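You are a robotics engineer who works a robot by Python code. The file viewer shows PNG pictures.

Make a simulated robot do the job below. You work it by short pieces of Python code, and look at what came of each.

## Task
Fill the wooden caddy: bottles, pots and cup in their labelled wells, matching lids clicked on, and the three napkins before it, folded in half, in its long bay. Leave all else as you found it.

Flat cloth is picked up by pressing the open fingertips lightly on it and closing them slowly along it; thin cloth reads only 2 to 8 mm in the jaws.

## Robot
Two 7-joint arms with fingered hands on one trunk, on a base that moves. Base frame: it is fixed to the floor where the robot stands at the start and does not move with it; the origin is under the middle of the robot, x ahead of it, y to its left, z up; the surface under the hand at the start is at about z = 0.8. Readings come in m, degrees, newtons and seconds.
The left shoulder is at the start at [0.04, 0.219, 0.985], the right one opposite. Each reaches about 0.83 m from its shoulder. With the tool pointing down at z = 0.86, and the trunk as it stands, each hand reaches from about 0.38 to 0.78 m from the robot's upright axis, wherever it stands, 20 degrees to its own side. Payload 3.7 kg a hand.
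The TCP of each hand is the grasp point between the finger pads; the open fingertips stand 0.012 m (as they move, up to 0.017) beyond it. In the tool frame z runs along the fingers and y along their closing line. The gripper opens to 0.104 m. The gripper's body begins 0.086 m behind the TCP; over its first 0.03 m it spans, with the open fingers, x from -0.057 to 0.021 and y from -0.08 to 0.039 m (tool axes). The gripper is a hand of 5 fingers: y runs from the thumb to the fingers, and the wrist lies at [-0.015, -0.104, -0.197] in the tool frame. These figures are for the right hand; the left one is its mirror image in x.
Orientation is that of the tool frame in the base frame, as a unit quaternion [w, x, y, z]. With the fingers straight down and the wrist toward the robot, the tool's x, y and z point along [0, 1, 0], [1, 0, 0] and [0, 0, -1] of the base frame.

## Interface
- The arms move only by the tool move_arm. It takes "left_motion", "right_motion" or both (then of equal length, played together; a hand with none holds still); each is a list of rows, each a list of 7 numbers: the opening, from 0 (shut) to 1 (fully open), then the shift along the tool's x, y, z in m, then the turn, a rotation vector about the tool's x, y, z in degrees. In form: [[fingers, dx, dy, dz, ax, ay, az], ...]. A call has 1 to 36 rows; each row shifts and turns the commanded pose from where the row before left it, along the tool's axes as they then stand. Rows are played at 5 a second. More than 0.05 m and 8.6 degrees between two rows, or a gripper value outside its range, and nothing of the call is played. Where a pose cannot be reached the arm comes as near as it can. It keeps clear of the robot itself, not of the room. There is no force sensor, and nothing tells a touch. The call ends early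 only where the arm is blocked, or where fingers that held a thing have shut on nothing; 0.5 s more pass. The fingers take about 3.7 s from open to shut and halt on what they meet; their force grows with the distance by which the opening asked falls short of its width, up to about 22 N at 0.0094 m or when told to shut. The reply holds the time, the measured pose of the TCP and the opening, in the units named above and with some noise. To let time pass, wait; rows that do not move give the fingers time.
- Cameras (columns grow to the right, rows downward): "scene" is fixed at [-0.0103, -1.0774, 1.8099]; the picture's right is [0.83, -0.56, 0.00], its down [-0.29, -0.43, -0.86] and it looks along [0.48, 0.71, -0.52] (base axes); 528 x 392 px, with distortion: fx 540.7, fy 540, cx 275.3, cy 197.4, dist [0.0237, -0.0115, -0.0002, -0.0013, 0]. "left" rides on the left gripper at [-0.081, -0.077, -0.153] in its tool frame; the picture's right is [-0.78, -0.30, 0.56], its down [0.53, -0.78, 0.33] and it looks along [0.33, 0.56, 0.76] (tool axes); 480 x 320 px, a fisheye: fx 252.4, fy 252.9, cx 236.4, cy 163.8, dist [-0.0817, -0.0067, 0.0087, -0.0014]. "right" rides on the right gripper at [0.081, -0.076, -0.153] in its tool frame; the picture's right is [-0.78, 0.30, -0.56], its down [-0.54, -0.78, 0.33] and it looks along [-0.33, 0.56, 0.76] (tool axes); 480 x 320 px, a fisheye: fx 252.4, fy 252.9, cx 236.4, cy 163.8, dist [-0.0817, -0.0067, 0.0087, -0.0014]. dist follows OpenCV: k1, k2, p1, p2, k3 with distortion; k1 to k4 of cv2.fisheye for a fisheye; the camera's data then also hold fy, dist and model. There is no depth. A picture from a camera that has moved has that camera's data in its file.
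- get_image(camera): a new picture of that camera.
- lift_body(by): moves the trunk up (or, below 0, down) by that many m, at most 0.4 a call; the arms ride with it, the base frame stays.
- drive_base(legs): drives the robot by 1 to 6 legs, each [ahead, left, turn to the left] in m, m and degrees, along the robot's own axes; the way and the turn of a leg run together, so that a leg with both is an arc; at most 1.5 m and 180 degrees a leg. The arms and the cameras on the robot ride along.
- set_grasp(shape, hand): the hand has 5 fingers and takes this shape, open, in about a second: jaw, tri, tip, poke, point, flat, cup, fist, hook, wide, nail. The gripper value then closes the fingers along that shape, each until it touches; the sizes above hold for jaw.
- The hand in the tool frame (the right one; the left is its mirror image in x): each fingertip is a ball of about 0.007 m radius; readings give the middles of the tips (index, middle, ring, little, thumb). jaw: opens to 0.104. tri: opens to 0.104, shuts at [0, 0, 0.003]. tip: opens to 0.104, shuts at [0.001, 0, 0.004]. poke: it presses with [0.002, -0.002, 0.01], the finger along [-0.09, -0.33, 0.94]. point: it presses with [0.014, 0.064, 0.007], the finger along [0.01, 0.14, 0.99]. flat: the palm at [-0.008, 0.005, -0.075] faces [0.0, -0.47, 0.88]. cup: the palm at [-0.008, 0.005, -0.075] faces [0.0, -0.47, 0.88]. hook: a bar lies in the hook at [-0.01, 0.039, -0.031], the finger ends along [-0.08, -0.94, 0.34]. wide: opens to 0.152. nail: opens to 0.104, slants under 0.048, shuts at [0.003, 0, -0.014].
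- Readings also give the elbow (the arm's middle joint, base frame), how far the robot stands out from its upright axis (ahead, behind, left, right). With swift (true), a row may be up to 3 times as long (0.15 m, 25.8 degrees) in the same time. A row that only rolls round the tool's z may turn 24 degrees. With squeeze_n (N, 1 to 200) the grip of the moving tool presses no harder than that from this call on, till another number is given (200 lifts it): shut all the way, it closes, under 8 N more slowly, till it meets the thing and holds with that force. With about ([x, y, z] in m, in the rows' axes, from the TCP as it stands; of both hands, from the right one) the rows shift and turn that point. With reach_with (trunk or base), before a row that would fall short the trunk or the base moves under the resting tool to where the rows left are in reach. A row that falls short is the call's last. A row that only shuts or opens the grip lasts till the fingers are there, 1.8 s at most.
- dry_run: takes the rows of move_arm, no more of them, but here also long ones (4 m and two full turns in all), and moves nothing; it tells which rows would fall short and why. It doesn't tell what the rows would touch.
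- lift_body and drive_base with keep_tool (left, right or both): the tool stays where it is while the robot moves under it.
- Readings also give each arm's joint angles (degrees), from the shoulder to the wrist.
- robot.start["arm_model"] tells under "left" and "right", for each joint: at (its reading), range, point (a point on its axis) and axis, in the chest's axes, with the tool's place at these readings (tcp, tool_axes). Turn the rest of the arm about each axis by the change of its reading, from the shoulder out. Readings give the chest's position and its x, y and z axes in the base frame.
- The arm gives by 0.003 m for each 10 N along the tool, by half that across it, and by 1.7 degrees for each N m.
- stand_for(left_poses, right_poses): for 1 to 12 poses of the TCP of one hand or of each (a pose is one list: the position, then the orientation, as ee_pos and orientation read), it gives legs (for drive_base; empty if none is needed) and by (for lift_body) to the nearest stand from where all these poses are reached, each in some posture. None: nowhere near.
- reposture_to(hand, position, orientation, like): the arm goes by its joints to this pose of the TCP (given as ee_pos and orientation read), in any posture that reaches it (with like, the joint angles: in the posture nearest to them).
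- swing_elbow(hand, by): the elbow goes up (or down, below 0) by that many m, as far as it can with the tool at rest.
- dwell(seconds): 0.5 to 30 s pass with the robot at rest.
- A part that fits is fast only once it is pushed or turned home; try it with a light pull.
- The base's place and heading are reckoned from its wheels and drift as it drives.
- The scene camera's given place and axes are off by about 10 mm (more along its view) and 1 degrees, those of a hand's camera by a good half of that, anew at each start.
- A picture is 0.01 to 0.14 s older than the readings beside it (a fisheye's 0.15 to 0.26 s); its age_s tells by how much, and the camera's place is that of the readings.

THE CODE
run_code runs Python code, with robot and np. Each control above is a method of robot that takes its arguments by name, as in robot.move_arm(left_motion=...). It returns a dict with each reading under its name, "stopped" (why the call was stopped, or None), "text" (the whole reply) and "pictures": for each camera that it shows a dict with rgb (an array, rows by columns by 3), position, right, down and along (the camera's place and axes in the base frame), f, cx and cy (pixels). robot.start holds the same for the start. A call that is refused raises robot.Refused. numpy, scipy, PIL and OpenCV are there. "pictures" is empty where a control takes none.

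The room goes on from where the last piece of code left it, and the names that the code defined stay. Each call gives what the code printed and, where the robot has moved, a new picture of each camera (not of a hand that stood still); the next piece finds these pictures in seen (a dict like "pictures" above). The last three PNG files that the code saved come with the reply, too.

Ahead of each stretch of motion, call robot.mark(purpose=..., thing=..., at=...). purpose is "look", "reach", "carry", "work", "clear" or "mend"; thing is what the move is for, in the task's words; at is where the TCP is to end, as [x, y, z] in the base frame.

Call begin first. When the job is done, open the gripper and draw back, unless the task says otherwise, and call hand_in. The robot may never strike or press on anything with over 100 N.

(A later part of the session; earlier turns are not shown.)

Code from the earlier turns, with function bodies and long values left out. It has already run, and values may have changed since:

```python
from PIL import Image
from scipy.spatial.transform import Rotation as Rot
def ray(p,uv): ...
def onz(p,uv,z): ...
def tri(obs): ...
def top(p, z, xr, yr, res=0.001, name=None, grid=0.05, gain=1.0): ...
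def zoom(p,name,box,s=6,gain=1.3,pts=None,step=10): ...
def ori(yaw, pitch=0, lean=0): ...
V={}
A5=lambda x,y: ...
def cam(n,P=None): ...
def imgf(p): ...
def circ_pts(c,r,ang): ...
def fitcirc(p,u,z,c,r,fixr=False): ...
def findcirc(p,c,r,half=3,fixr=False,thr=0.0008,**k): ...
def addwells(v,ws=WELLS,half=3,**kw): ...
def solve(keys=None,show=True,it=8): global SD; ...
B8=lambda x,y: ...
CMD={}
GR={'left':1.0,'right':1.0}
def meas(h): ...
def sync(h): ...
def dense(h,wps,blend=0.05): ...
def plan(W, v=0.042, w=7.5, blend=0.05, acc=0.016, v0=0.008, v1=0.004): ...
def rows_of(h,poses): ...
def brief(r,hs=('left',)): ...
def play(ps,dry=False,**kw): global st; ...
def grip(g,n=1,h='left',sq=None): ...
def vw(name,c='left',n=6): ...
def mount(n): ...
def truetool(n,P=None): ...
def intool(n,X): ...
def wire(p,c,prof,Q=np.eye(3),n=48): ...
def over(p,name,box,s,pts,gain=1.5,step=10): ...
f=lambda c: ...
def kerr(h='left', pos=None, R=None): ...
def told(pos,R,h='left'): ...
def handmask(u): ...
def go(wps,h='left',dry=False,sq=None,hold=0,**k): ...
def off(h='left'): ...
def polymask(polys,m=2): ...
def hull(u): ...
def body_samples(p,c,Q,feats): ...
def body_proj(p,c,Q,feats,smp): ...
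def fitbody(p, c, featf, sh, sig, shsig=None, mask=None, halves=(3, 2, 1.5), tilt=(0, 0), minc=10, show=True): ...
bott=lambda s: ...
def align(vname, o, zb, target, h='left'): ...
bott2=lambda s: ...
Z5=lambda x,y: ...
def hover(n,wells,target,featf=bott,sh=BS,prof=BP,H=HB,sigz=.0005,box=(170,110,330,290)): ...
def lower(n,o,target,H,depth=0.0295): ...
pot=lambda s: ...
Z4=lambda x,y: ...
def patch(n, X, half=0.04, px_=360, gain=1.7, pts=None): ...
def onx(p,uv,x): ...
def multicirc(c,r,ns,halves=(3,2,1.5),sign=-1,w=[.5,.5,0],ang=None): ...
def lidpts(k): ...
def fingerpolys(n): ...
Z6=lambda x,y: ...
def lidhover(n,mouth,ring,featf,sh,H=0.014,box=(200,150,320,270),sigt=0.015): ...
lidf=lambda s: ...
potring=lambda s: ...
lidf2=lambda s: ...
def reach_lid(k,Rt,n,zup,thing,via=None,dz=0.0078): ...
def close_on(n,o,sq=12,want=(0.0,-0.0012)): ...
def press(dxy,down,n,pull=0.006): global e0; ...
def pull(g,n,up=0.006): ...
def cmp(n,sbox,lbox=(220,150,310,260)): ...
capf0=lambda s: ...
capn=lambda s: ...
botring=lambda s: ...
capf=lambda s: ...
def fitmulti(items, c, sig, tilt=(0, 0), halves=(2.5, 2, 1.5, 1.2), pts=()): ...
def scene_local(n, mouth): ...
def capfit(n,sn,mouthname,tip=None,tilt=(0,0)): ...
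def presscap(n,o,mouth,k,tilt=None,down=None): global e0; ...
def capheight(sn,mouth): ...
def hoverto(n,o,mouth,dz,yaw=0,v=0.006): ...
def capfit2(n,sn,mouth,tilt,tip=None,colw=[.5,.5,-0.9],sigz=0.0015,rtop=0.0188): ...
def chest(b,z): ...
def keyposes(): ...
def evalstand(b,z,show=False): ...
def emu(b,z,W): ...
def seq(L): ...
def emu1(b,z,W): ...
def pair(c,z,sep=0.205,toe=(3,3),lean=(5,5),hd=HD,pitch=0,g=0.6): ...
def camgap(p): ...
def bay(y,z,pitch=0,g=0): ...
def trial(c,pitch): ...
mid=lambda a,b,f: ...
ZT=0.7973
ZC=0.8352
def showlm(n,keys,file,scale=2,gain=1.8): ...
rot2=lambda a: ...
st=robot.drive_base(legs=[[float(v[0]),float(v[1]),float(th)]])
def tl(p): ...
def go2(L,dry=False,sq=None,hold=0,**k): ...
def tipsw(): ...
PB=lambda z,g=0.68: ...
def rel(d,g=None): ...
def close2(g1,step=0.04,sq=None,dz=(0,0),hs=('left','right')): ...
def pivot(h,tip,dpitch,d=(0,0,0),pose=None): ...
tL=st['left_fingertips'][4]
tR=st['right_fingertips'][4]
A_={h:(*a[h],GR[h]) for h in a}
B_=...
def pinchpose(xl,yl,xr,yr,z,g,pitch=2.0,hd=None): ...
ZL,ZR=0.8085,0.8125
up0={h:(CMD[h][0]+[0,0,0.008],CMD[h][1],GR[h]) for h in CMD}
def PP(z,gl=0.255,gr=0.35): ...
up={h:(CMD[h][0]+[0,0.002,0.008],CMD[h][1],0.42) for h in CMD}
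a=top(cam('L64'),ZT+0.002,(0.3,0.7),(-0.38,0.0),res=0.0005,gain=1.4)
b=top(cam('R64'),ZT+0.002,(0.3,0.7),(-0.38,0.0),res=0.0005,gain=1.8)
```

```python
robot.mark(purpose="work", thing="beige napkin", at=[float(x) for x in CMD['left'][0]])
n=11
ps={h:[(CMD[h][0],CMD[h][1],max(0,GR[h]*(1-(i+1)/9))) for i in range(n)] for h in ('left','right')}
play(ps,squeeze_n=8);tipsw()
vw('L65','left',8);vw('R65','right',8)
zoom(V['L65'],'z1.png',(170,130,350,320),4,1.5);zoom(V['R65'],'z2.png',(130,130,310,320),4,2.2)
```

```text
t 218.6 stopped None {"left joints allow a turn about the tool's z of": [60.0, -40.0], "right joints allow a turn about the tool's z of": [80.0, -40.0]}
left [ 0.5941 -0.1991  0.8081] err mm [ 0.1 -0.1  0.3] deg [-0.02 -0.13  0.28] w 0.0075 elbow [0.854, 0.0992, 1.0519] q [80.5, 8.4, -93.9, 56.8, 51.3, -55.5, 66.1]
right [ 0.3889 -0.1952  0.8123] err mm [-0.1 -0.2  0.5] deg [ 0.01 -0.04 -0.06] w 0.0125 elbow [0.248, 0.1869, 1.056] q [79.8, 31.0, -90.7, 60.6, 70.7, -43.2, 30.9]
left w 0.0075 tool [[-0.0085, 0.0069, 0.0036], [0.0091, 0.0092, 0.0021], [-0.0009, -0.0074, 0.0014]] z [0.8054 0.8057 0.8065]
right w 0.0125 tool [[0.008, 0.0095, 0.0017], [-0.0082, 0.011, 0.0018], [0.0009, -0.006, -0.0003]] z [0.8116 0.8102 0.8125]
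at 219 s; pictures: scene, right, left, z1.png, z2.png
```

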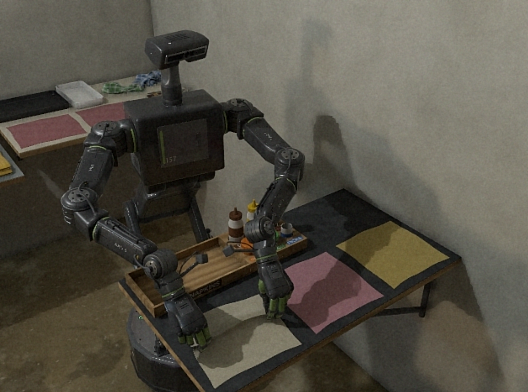

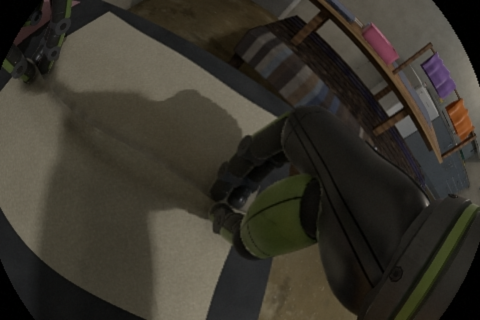

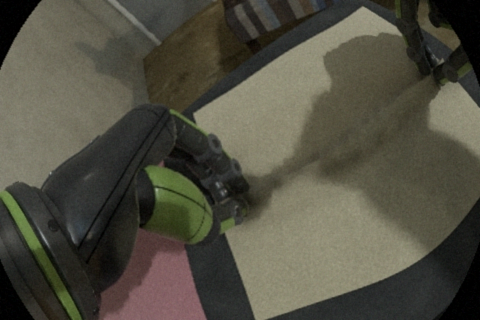

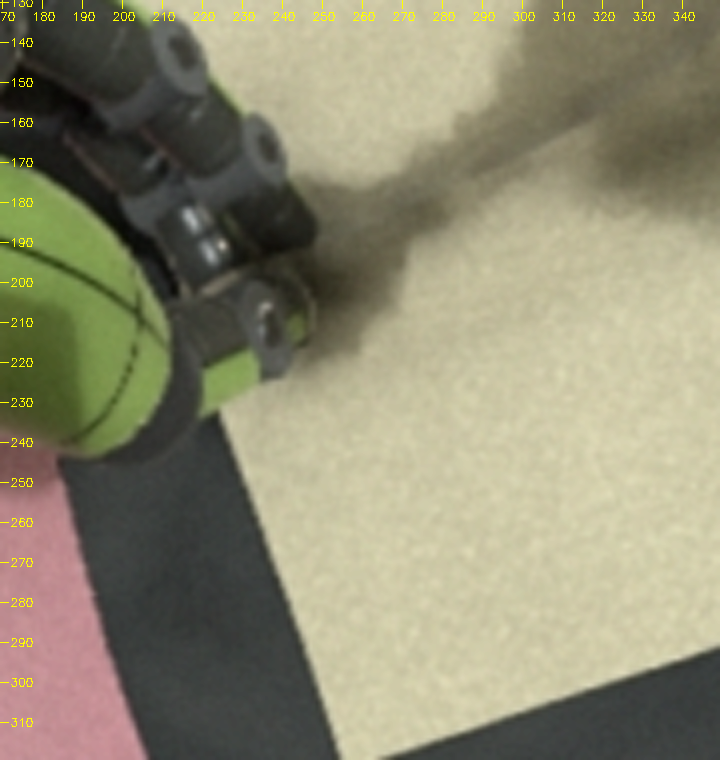

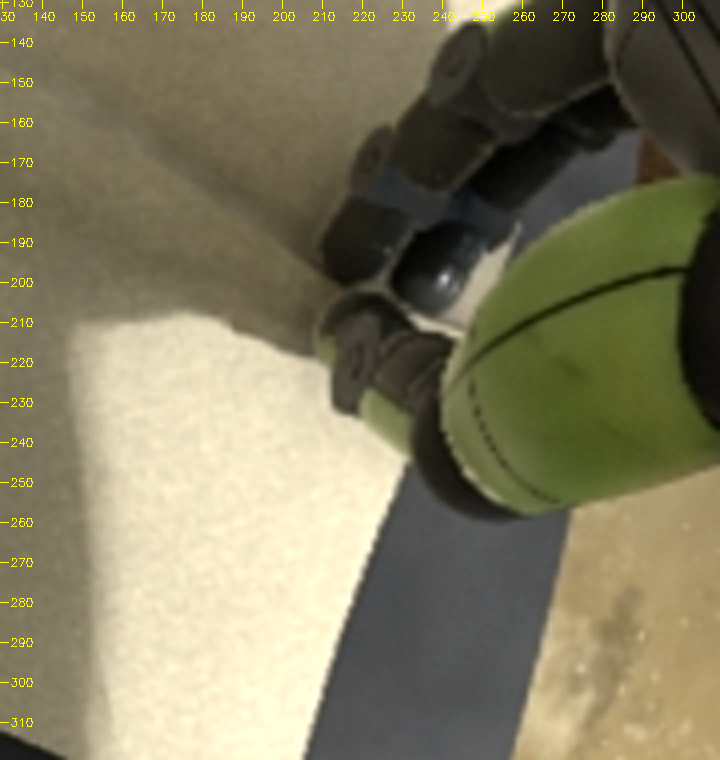

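```python
def tops(i,xr=(0.3,0.7),yr=(-0.38,0.0),z=None,res=0.0005,cams='LR',file='t.png'):
    ims=[]
    for c in cams:
        n=c+str(i)
        if n not in V: vw(n,{'L':'left','R':'right','S':'scene'}[c],8)
        ims.append(top(cam(n),ZT+0.002 if z is None else z,xr,yr,res=res,gain={'L':1.4,'R':1.8,'S':1.4}[c]))
    Image.fromarray(np.hstack(ims)).save(file)
tops(65,file='t0.png')
robot.mark(purpose="carry", thing="beige napkin", at=[float(x) for x in CMD['left'][0]+[0,0,0.03]])
go2([rel((0,0,0.03),0)],v=0.008,hold=1);tipsw()
vw('L66','left',8);vw('R66','right',8)
zoom(V['L66'],'z1.png',(170,130,350,320),4,1.5);zoom(V['R66'],'z2.png',(130,130,310,320),4,2.2)
```

```text
camgap 0.0683 rows 5
t 220.0 stopped None {"left joints allow a turn about the tool's z of": [70.0, -50.0], "right joints allow a turn about the tool's z of": [80.0, -50.0]}
left [ 0.5937 -0.199   0.8376] err mm [-0.3  0.  -0.2] deg [-0.02 -0.13  0.28] w 0.0075 elbow [0.858, 0.0962, 1.0709] q [83.9, 9.2, -94.3, 59.0, 54.1, -57.7, 65.8]
right [ 0.3895 -0.1948  0.842 ] err mm [0.5 0.2 0.2] deg [ 0.01 -0.04 -0.06] w 0.012 elbow [0.2441, 0.1878, 1.07] q [82.5, 31.9, -90.0, 62.7, 71.7, -46.3, 31.0]
left w 0.0075 tool [[-0.0085, 0.0069, 0.0036], [0.0091, 0.0092, 0.0021], [-0.0009, -0.0074, 0.0014]] z [0.8349 0.8352 0.836 ]
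right w 0.012 tool [[0.008, 0.0095, 0.0017], [-0.0092, 0.0092, 0.0019], [0.0009, -0.006, -0.0003]] z [0.8413 0.8396 0.8422]
at 220 s; pictures: scene, right, left, t0.png, z1.png, z2.png
```

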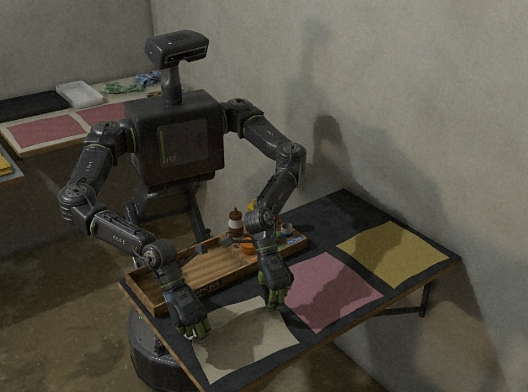

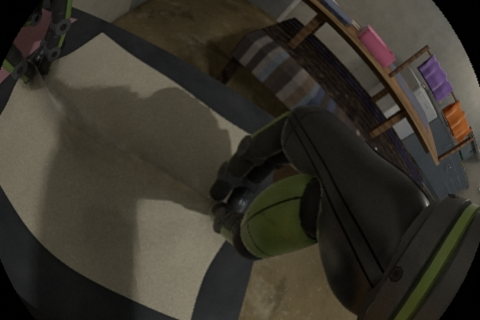

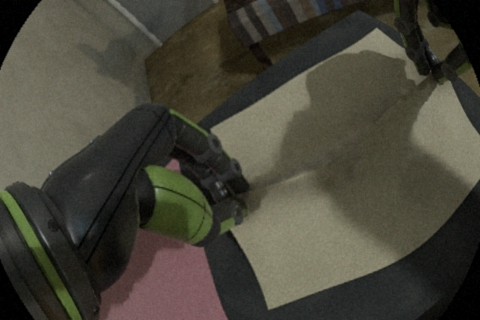

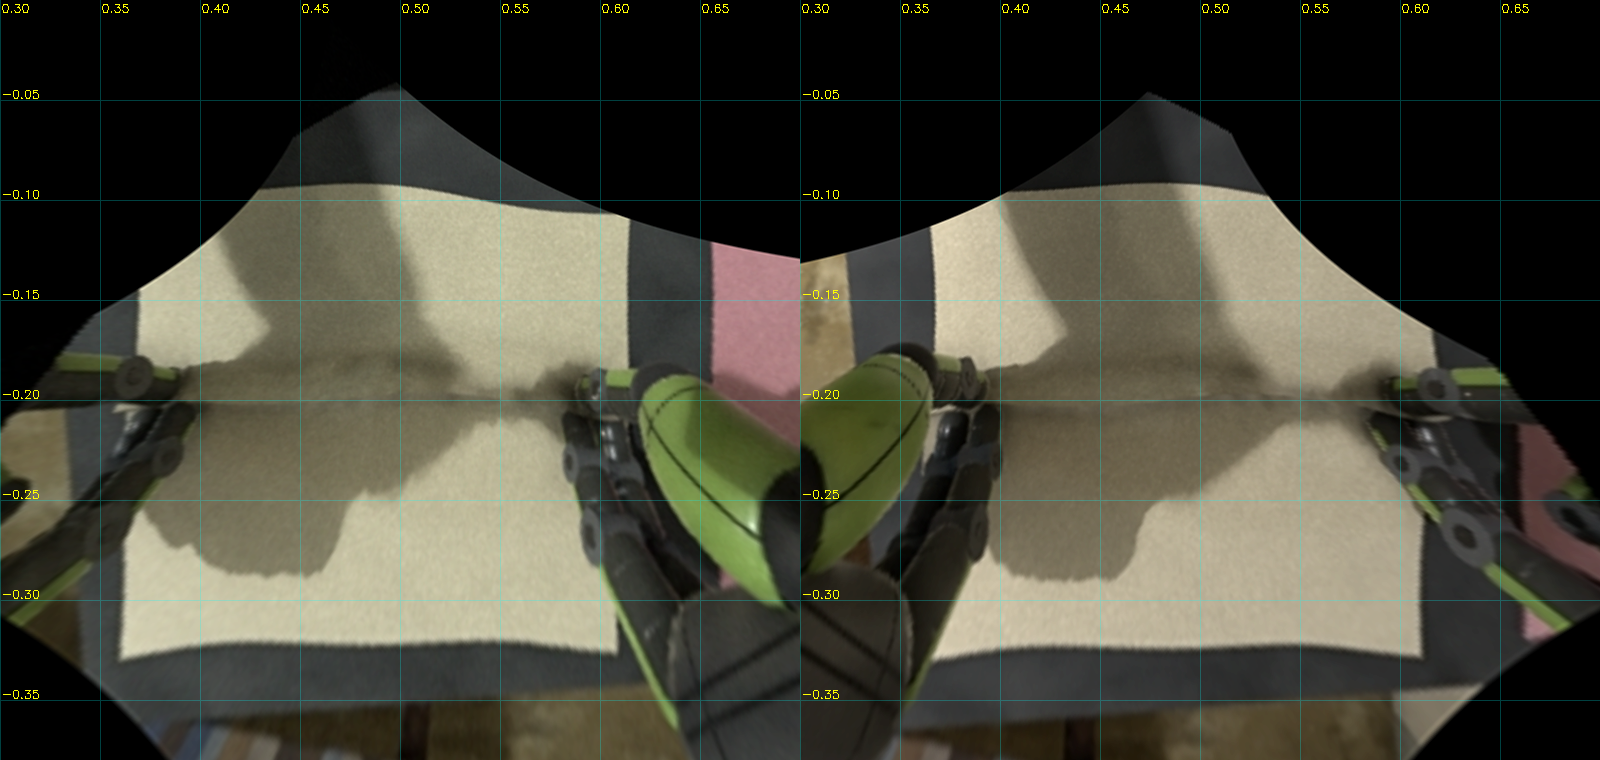

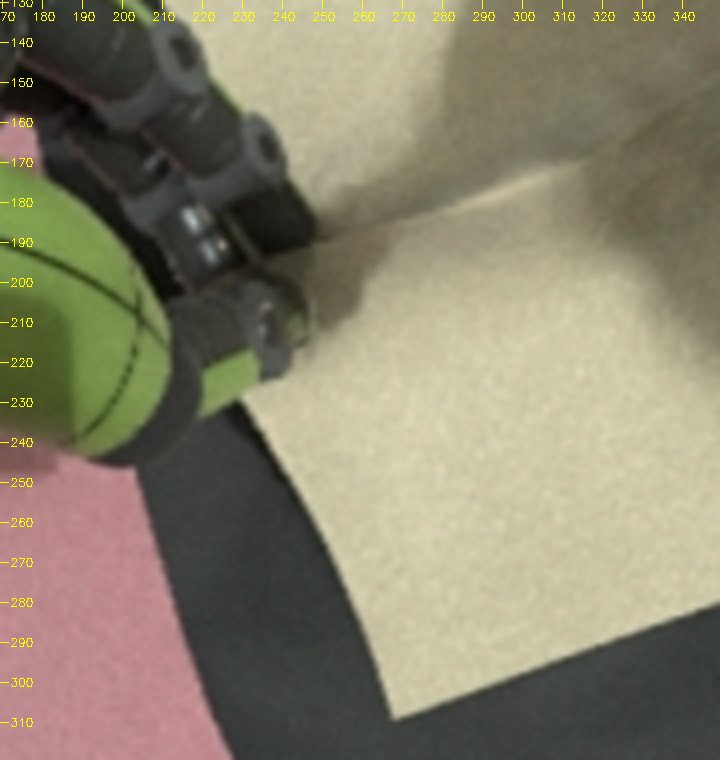

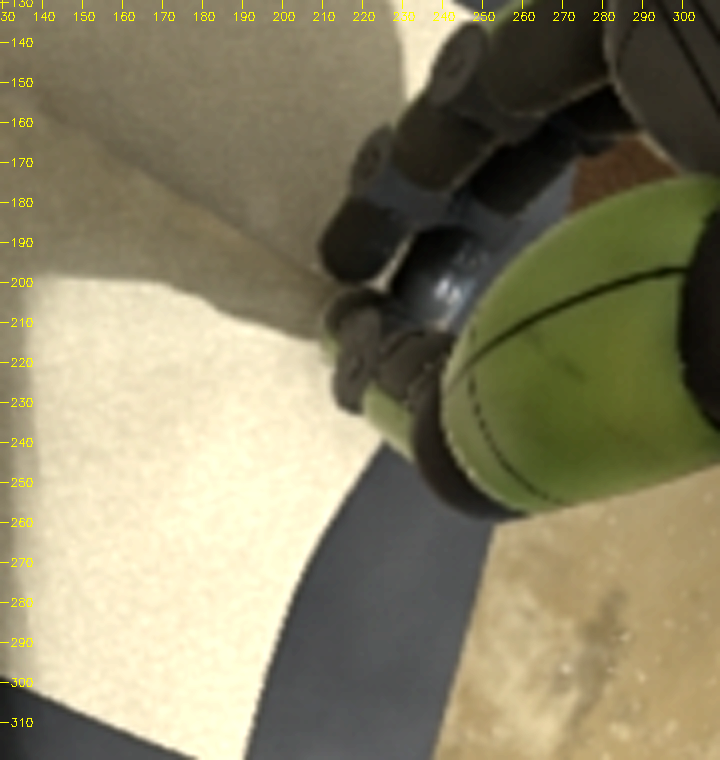

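```python
BH=-85.8
def bay(y,z,pitch=0,g=0,sep=0.201,x0=0.4775): return tl(pair((x0-(y-0.062)*0.0734,y),z,sep=sep,toe=(0,0),lean=(0,13),hd=BH,pitch=pitch,g=g))
a=rel({'left':(-0.001,0,0.095),'right':(0.001,0,0.093)},0)
b=bay(-0.09,0.945)
robot.mark(purpose="carry", thing="beige napkin", at=[float(x) for x in b['left'][0]])
go2([a,b,bay(0.03,0.9),bay(0.108,0.835)],dry=True)
go2([a,b],v=[0.016,0.02],blend=0.02,acc=0.006,hold=2);tipsw()
vw('L67','left',8);vw('R67','right',8);vw('S67','scene',8)
zoom(V['S67'],'z3.png',(120,200,320,380),5,1.6)
```

```text
camgap 0.0654 rows 12
12 rows: every row is in reach
left fingertips at the last pose, as now bent (base frame): [[0.566, 0.108, 0.831], [0.583, 0.108, 0.832], [0.599, 0.122, 0.9], [0.61, 0.124, 0.905], [0.572, 0.123, 0.833]]
right fingertips at the last pose, as now bent (base frame): [[0.384, 0.093, 0.834], [0.368, 0.091, 0.831], [0.336, 0.103, 0.893], [0.323, 0.103, 0.894], [0.376, 0.107, 0.835]]
camgap 0.0654 rows 15
t 223.4 stopped None {"left joints allow a turn about the tool's z of": [130.0, -80.0], "right joints allow a turn about the tool's z of": [130.0, -90.0]}
left [ 0.5889 -0.0829  0.944 ] err mm [-0.4 -0.1  0.6] deg [ 0.18 -0.17 -0.08] w 0.0075 elbow [0.882, 0.0971, 1.1419] q [96.8, 13.5, -92.2, 88.2, 59.6, -86.1, 85.0]
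right [ 0.3899 -0.0968  0.9447] err mm [ 0.4  0.1 -0.2] deg [-0.07 -0.07  0.03] w 0.012 elbow [0.1699, 0.2541, 1.1079] q [90.1, 50.0, -84.7, 91.0, 79.2, -57.8, 38.5]
left w 0.0075 tool [[-0.0082, 0.008, 0.0034], [0.0094, 0.009, 0.0032], [-0.0002, -0.0063, 0.0004]] z [0.9406 0.9409 0.9436]
right w 0.012 tool [[0.008, 0.0095, 0.0017], [-0.0092, 0.0092, 0.0019], [0.0009, -0.006, -0.0003]] z [0.9449 0.9408 0.9452]
at 226 s; pictures: scene, right, left, z3.png
```

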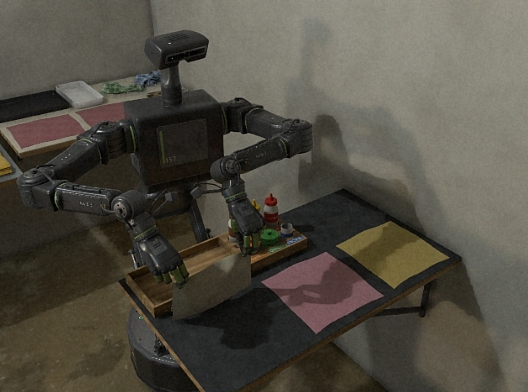

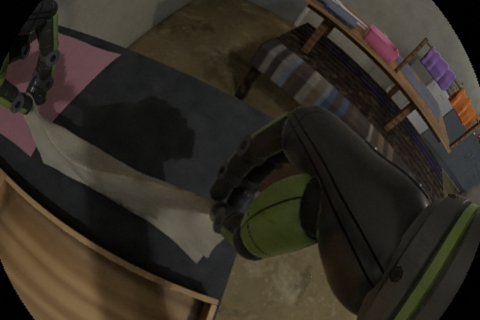

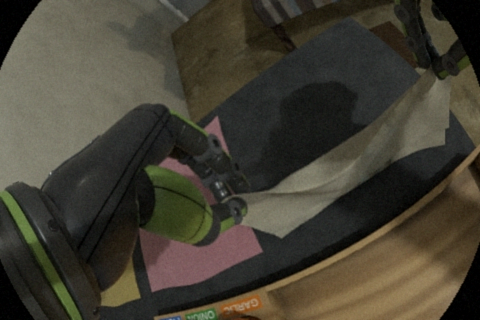

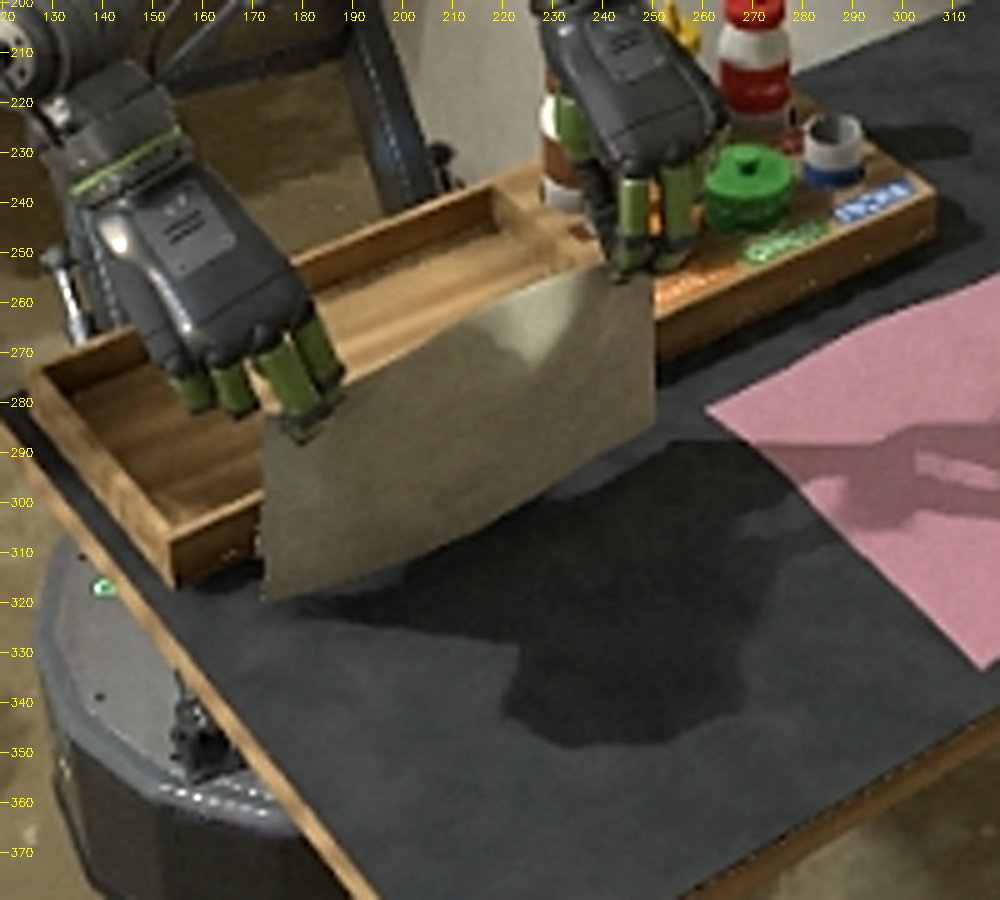

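```python
zoom(V['L67'],'z1.png',(220,50,480,260),4,1.8);zoom(V['R67'],'z2.png',(0,70,260,280),4,2.4)
S=cam('S67')
for uv,y in (((172,319.8),-0.097),((250.5,282.7),-0.083)):
    o=S['position'];d=ray(S,np.array([uv]))[0];print(o+d*(y-o[1])/d[1])
```

```text
[ 0.3566 -0.097   0.8261]
[ 0.6013 -0.083   0.8281]
at 226 s; pictures: z1.png, z2.png
```

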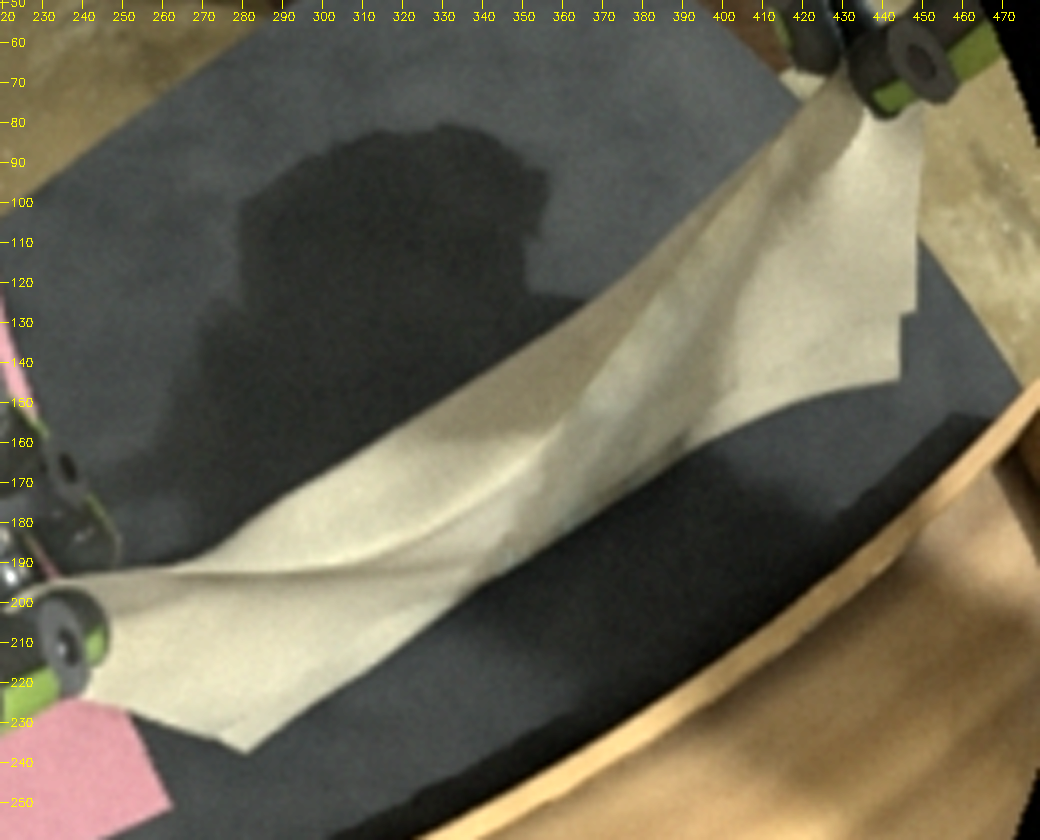

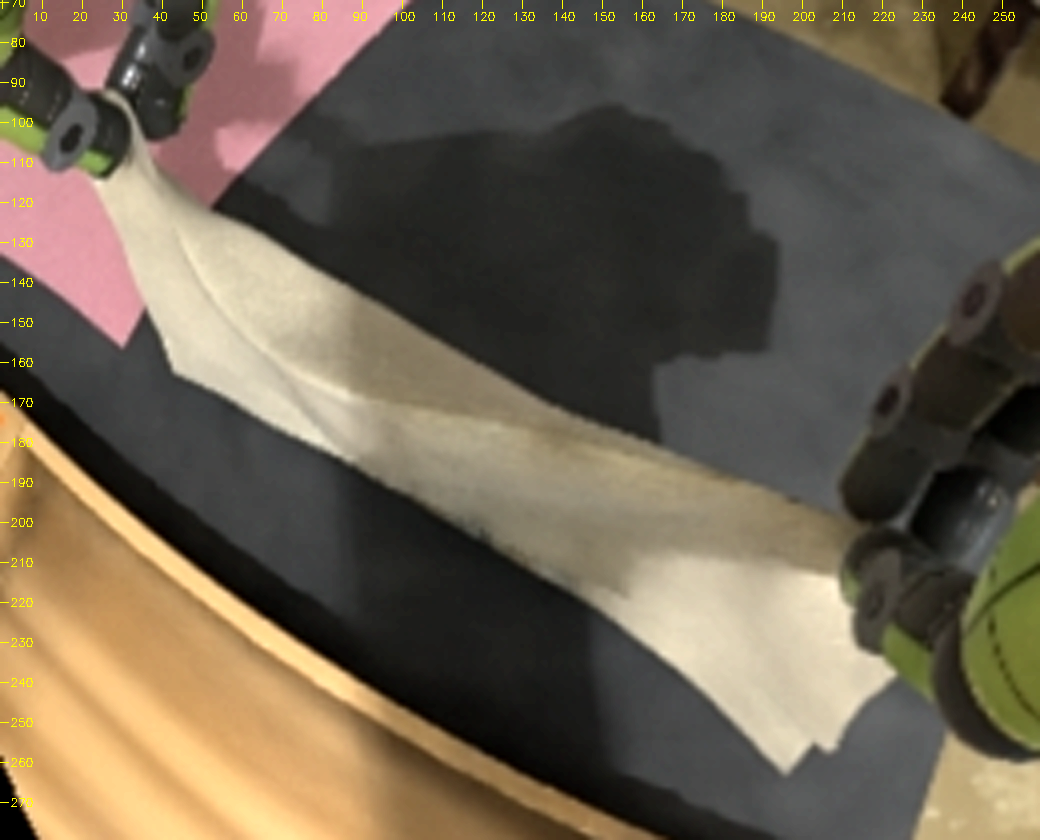

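```python
L=cam('L67');R_=cam('R67');S=cam('S67')
print('SW long',tri([(L,np.array([444.2,144.3])),(R_,np.array([196,262.8])),(S,np.array([172,319.8]))]))
print('NW short',tri([(L,np.array([448.3,127.3])),(R_,np.array([206.8,257.5]))]))
print('SE long',tri([(L,np.array([281,237.7])),(R_,np.array([43,162.7])),(S,np.array([250.5,282.7]))]))
print('cSW',onz(L,np.array([[475.5,147.]]),ZC), onz(R_,np.array([[219.5,302.]]),ZC))
tops(67,(0.3,0.7),(-0.15,0.15),z=ZC)
```

```text
SW long (array([ 0.3665, -0.0742,  0.8019]), [array([ 1. , -0.4]), array([-0.2,  0.4]), array([0.7, 0.1])])
NW short (array([ 0.3631, -0.0809,  0.8321]), [array([-0., -0.]), array([-0.,  0.])])
SE long (array([ 0.6101, -0.0693,  0.815 ]), [array([1. , 0.4]), array([ 0.3, -0.5]), array([ 0.3, -0.2])])
cSW [[ 0.3417 -0.04    0.8352]] [[ 0.3295 -0.0377  0.8352]]
at 226 s; pictures: t.png
```

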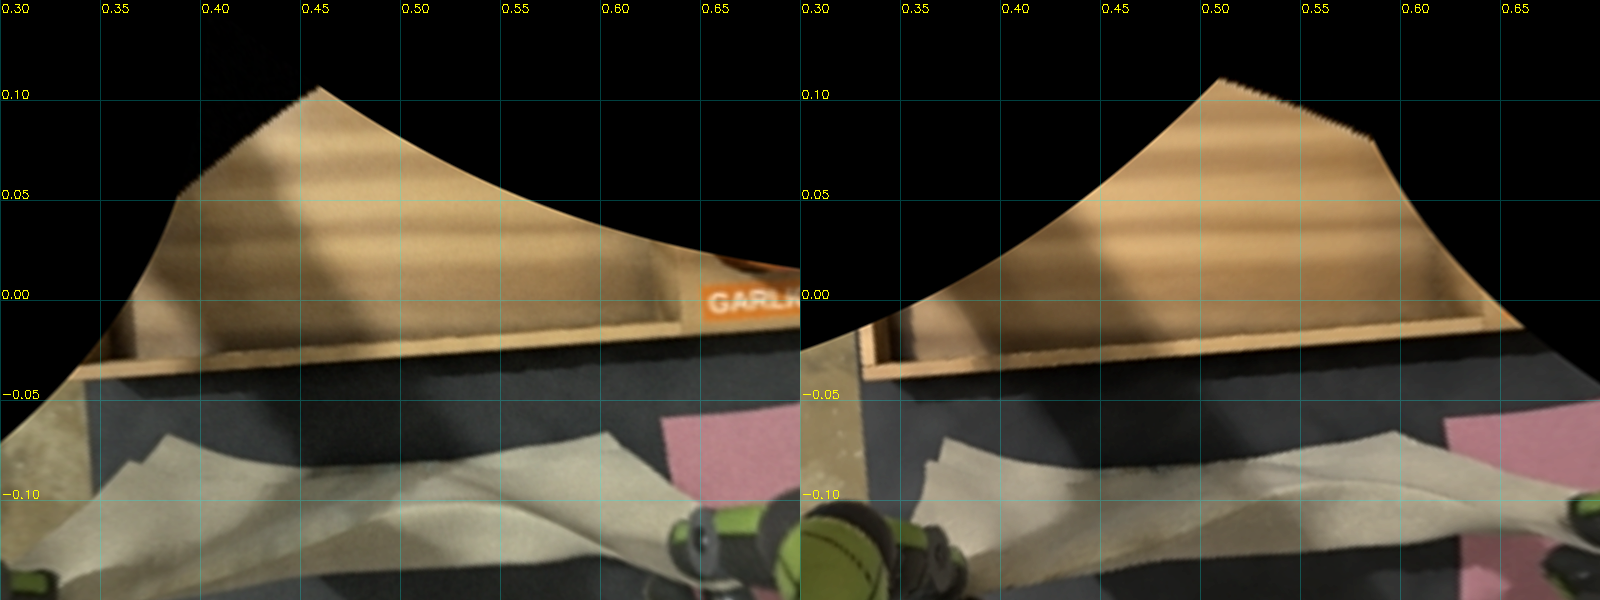

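```python
def bay(y,z,pitch=0,g=0,sep=0.201,x0=0.4775,hd=BH): return tl(pair((x0-(y-0.062)*0.0734,y),z,sep=sep,toe=(0,0),lean=(0,13),hd=hd,pitch=pitch,g=g))
Lq=[bay(-0.04,0.927),bay(0.02,0.905,hd=-86.5),bay(0.07,0.875,hd=-87.3),bay(0.109,0.843,hd=-87.8)]
robot.mark(purpose="carry", thing="beige napkin", at=[float(x) for x in Lq[-1]['left'][0]])
go2(Lq,dry=True,v=0.014)
go2(Lq,v=0.014,acc=0.005,hold=2);tipsw()
tops(68,(0.3,0.7),(-0.08,0.2),z=0.809)
zoom(vw('S68','scene',8),'z3.png',(110,190,310,340),5,1.6)
```

```text
camgap 0.0667 rows 17
17 rows: every row is in reach
left fingertips at the last pose, as now bent (base frame): [[0.566, 0.105, 0.839], [0.583, 0.105, 0.839], [0.599, 0.119, 0.908], [0.611, 0.12, 0.913], [0.574, 0.119, 0.841]]
right fingertips at the last pose, as now bent (base frame): [[0.384, 0.097, 0.842], [0.367, 0.097, 0.839], [0.336, 0.109, 0.901], [0.323, 0.11, 0.902], [0.376, 0.112, 0.843]]
camgap 0.0667 rows 20
t 229.7 stopped None {"left joints allow a turn about the tool's z of": [80.0, -60.0], "right joints allow a turn about the tool's z of": [110.0, -220.0]}
left [0.574  0.1132 0.8421] err mm [-0.2 -0.1 -0.2] deg [-0.02 -0.18  0.39] w 0.0075 elbow [0.8481, 0.0949, 1.0831] q [86.7, 7.4, -100.8, 120.8, 49.6, -101.9, 120.5]
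right [0.3748 0.1067 0.8428] err mm [ 0.3  1.1 -0.2] deg [ 0.16  0.19 -0.11] w 0.012 elbow [0.104, 0.4079, 1.0858] q [75.0, 80.2, -91.1, 134.6, 51.2, -49.3, 64.0]
left w 0.0075 tool [[-0.0082, 0.008, 0.0034], [0.0095, 0.0087, 0.0018], [-0.0002, -0.0063, 0.0004]] z [0.8387 0.8404 0.8417]
right w 0.012 tool [[0.008, 0.0095, 0.0017], [-0.0092, 0.0092, 0.0019], [0.0009, -0.006, -0.0003]] z [0.8429 0.8389 0.8433]
at 230 s; pictures: scene, right, left, t.png, z3.png
```

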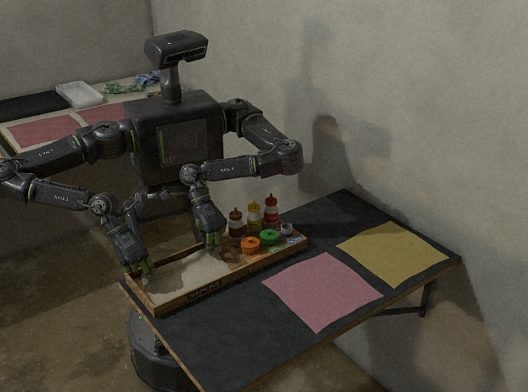

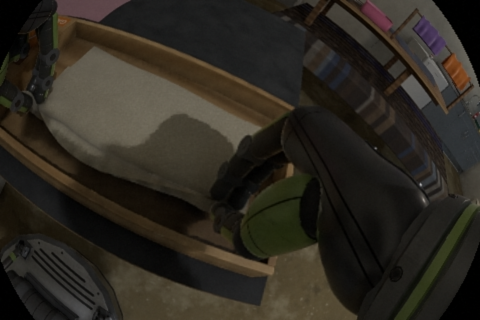

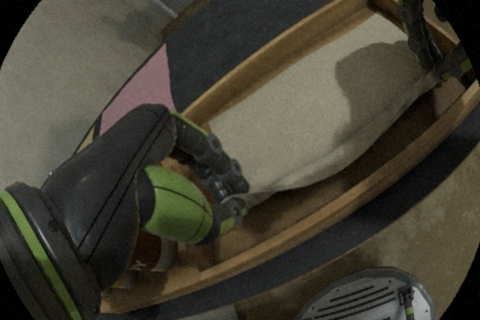

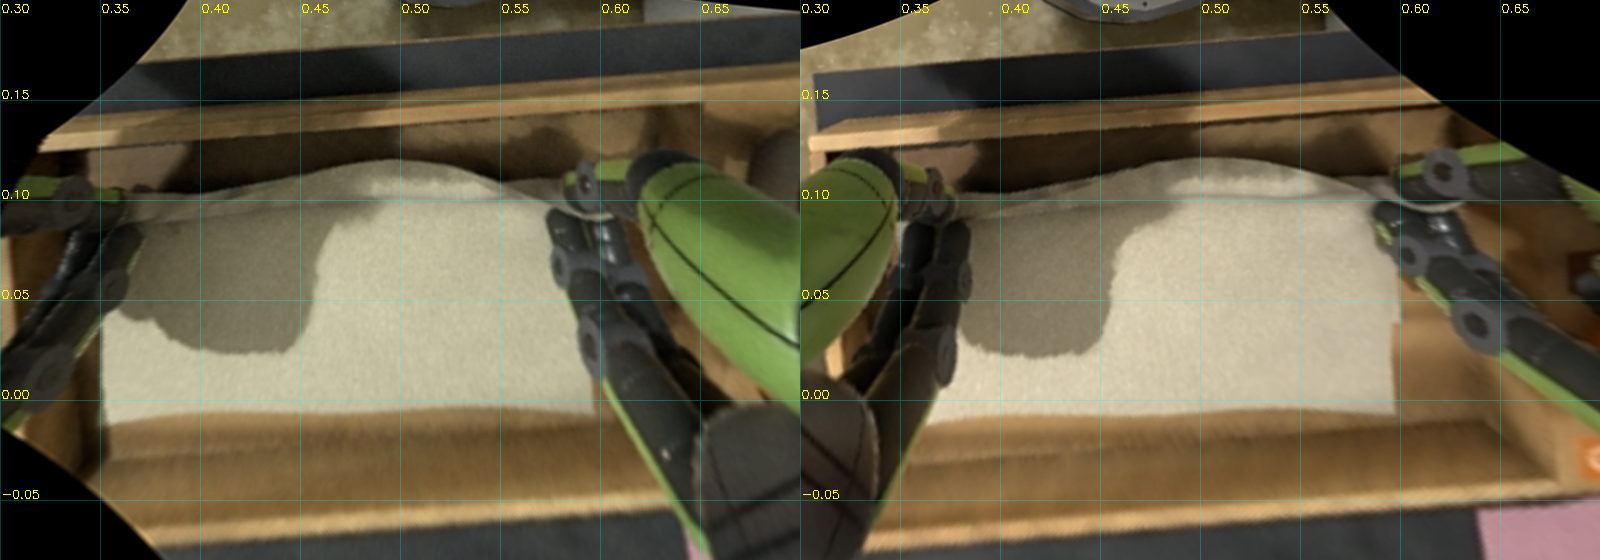

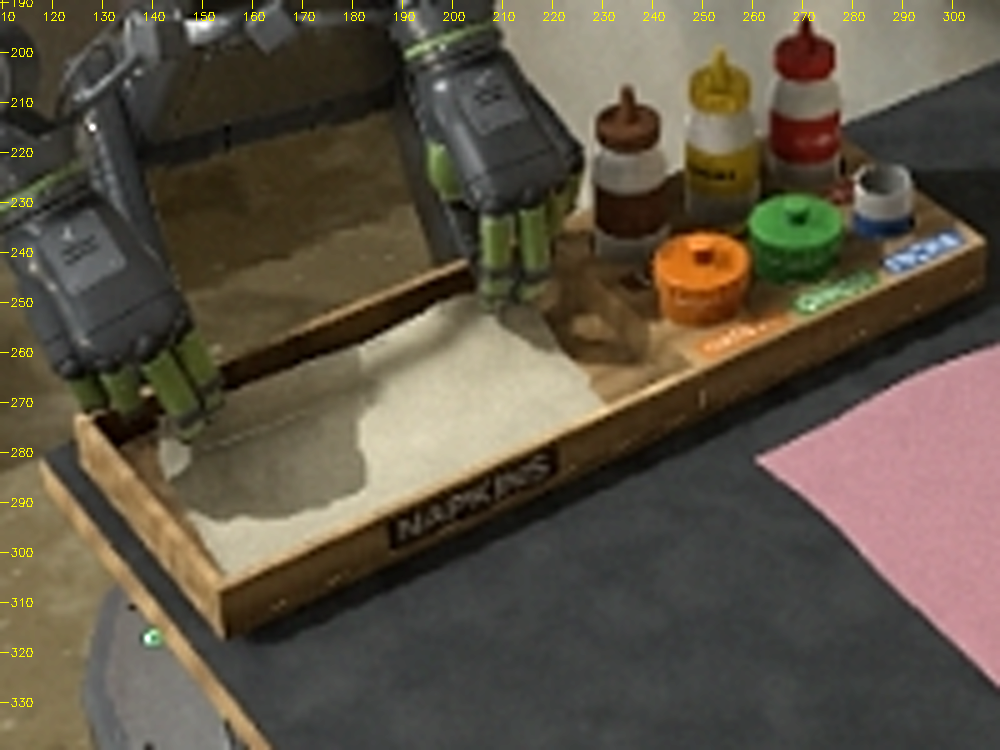

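```python
vw('L68b','left',16);vw('R68b','right',16)
zoom(V['R68b'],'z1.png',(10,20,130,130),8,2.2);zoom(V['L68b'],'z2.png',(350,0,470,110),8,1.9)
ims=[top(cam(n),0.808,xr,(-0.04,0.14),res=0.00025,gain=g,grid=0.02) for n,g,xr in (('L68b',1.6,(0.32,0.42)),('R68b',2.0,(0.54,0.64)))]
Image.fromarray(np.hstack(ims)).save('t.png')
```

```text
at 230 s; pictures: z1.png, z2.png, t.png
```

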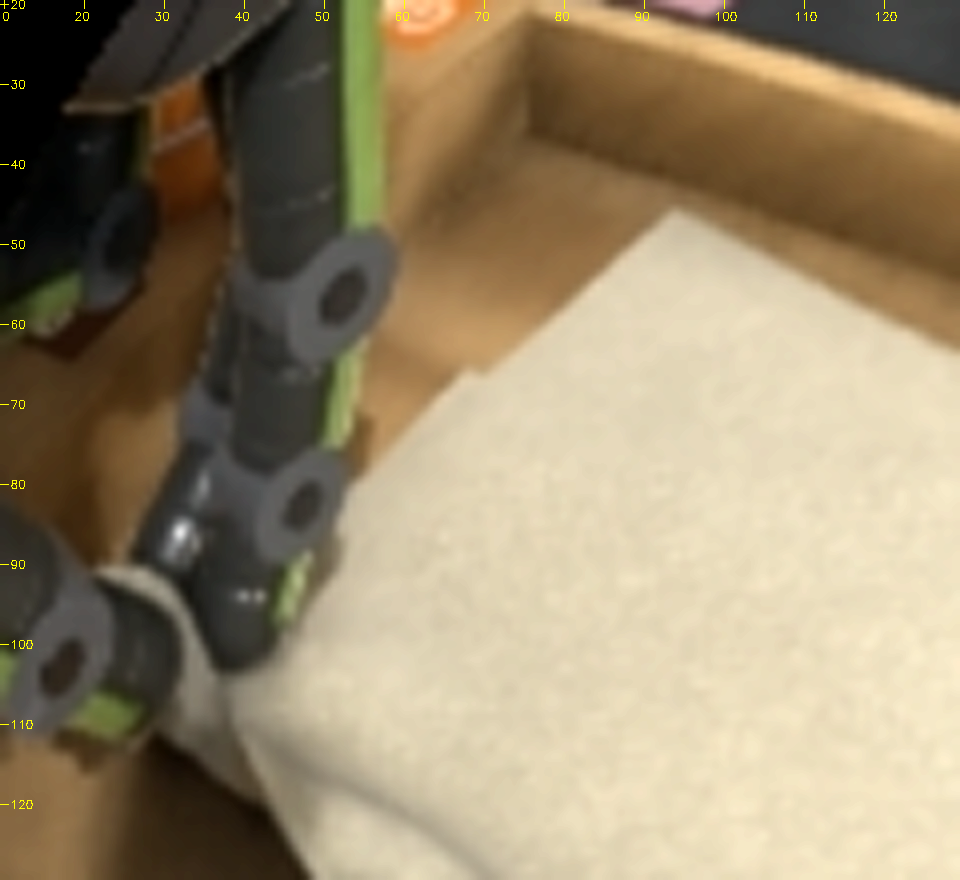

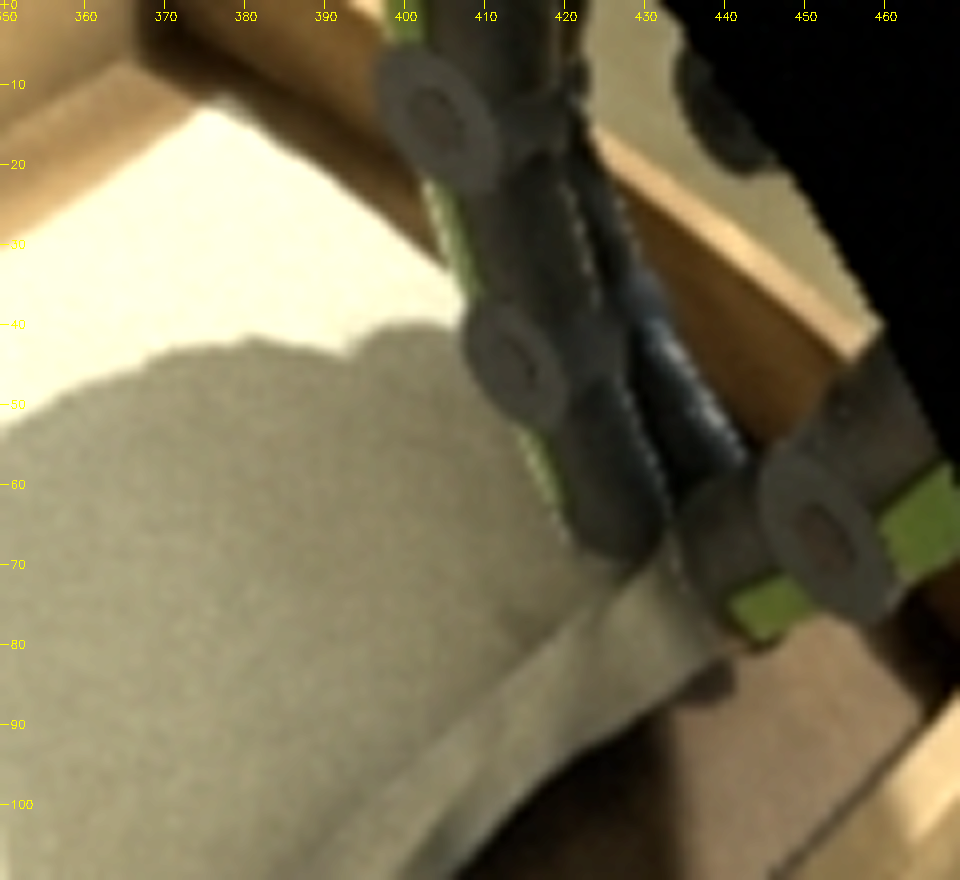

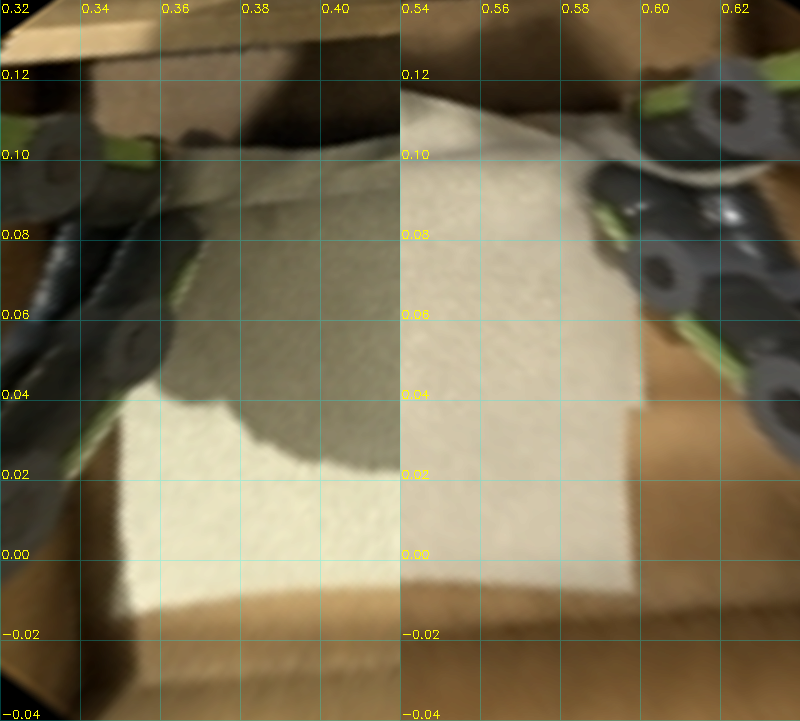

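```python
Lq=[bay(0.06,0.92,hd=-87),bay(0.0,0.985,hd=-86),bay(-0.115,0.985),bay(-0.12,0.95)]
robot.mark(purpose="mend", thing="beige napkin", at=[float(x) for x in Lq[-1]['left'][0]])
L2=[bay(-0.085,0.908),bay(-0.035,0.872),bay(0.04,0.862,hd=-86.8),bay(0.106,0.845,hd=-87.3)]
go2(Lq+L2,dry=True,v=0.03)
go2(Lq,v=0.025,acc=0.006,blend=0.03,hold=1)
robot.mark(purpose="carry", thing="beige napkin", at=[float(x) for x in L2[-1]['left'][0]])
go2(L2,v=0.014,acc=0.005,hold=2);tipsw()
tops(69,(0.3,0.7),(-0.08,0.2),z=0.809)
zoom(V['R69'],'z1.png',(10,20,130,130),6,2.2);zoom(V['L69'],'z2.png',(350,0,470,110),6,1.6)
```

```text
camgap 0.0666 rows 21
21 rows: every row is in reach
left fingertips at the last pose, as now bent (base frame): [[0.567, 0.103, 0.841], [0.584, 0.103, 0.842], [0.599, 0.117, 0.91], [0.611, 0.118, 0.915], [0.574, 0.117, 0.843]]
right fingertips at the last pose, as now bent (base frame): [[0.384, 0.093, 0.845], [0.367, 0.093, 0.841], [0.336, 0.105, 0.903], [0.323, 0.105, 0.905], [0.376, 0.108, 0.845]]
camgap 0.0666 rows 17
t 233.3 stopped None {"left joints allow a turn about the tool's z of": [120.0, -70.0], "right joints allow a turn about the tool's z of": [110.0, -80.0]}
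left [ 0.5913 -0.1125  0.9487] err mm [-0.3  0.3  0.4] deg [ 0.04  0.23 -0.21] w 0.0075 elbow [0.876, 0.0961, 1.137] q [95.9, 12.5, -90.3, 81.3, 58.9, -84.1, 79.2]
right [ 0.3921 -0.1272  0.9498] err mm [ 0.4 -0.2 -0.2] deg [ 0.07  0.05 -0.07] w 0.012 elbow [0.1881, 0.232, 1.107] q [90.0, 44.9, -83.2, 82.3, 80.7, -58.7, 34.2]
camgap 0.0666 rows 22
t 238.0 stopped None {"left joints allow a turn about the tool's z of": [90.0, -60.0], "right joints allow a turn about the tool's z of": [110.0, -220.0]}
left [0.5742 0.111  0.8443] err mm [-0.2 -0.2  0.1] deg [-0.24 -0.18  0.35] w 0.0075 elbow [0.8499, 0.0961, 1.0741] q [84.9, 7.8, -99.1, 120.6, 48.3, -103.7, 119.3]
right [0.3749 0.1019 0.845 ] err mm [ 0.1  0.2 -0. ] deg [-0.16  0.07  0.27] w 0.012 elbow [0.105, 0.4061, 1.084] q [73.0, 79.7, -88.4, 133.6, 52.5, -48.9, 61.9]
left w 0.0075 tool [[-0.0082, 0.008, 0.0034], [0.008, 0.0081, 0.0019], [-0.0002, -0.0063, 0.0004]] z [0.8409 0.8425 0.8438]
right w 0.012 tool [[0.0083, 0.0082, 0.0029], [-0.0092, 0.0092, 0.0019], [0.0009, -0.006, -0.0003]] z [0.8441 0.8411 0.8455]
at 238 s; pictures: scene, right, t.png, z1.png, z2.png
```

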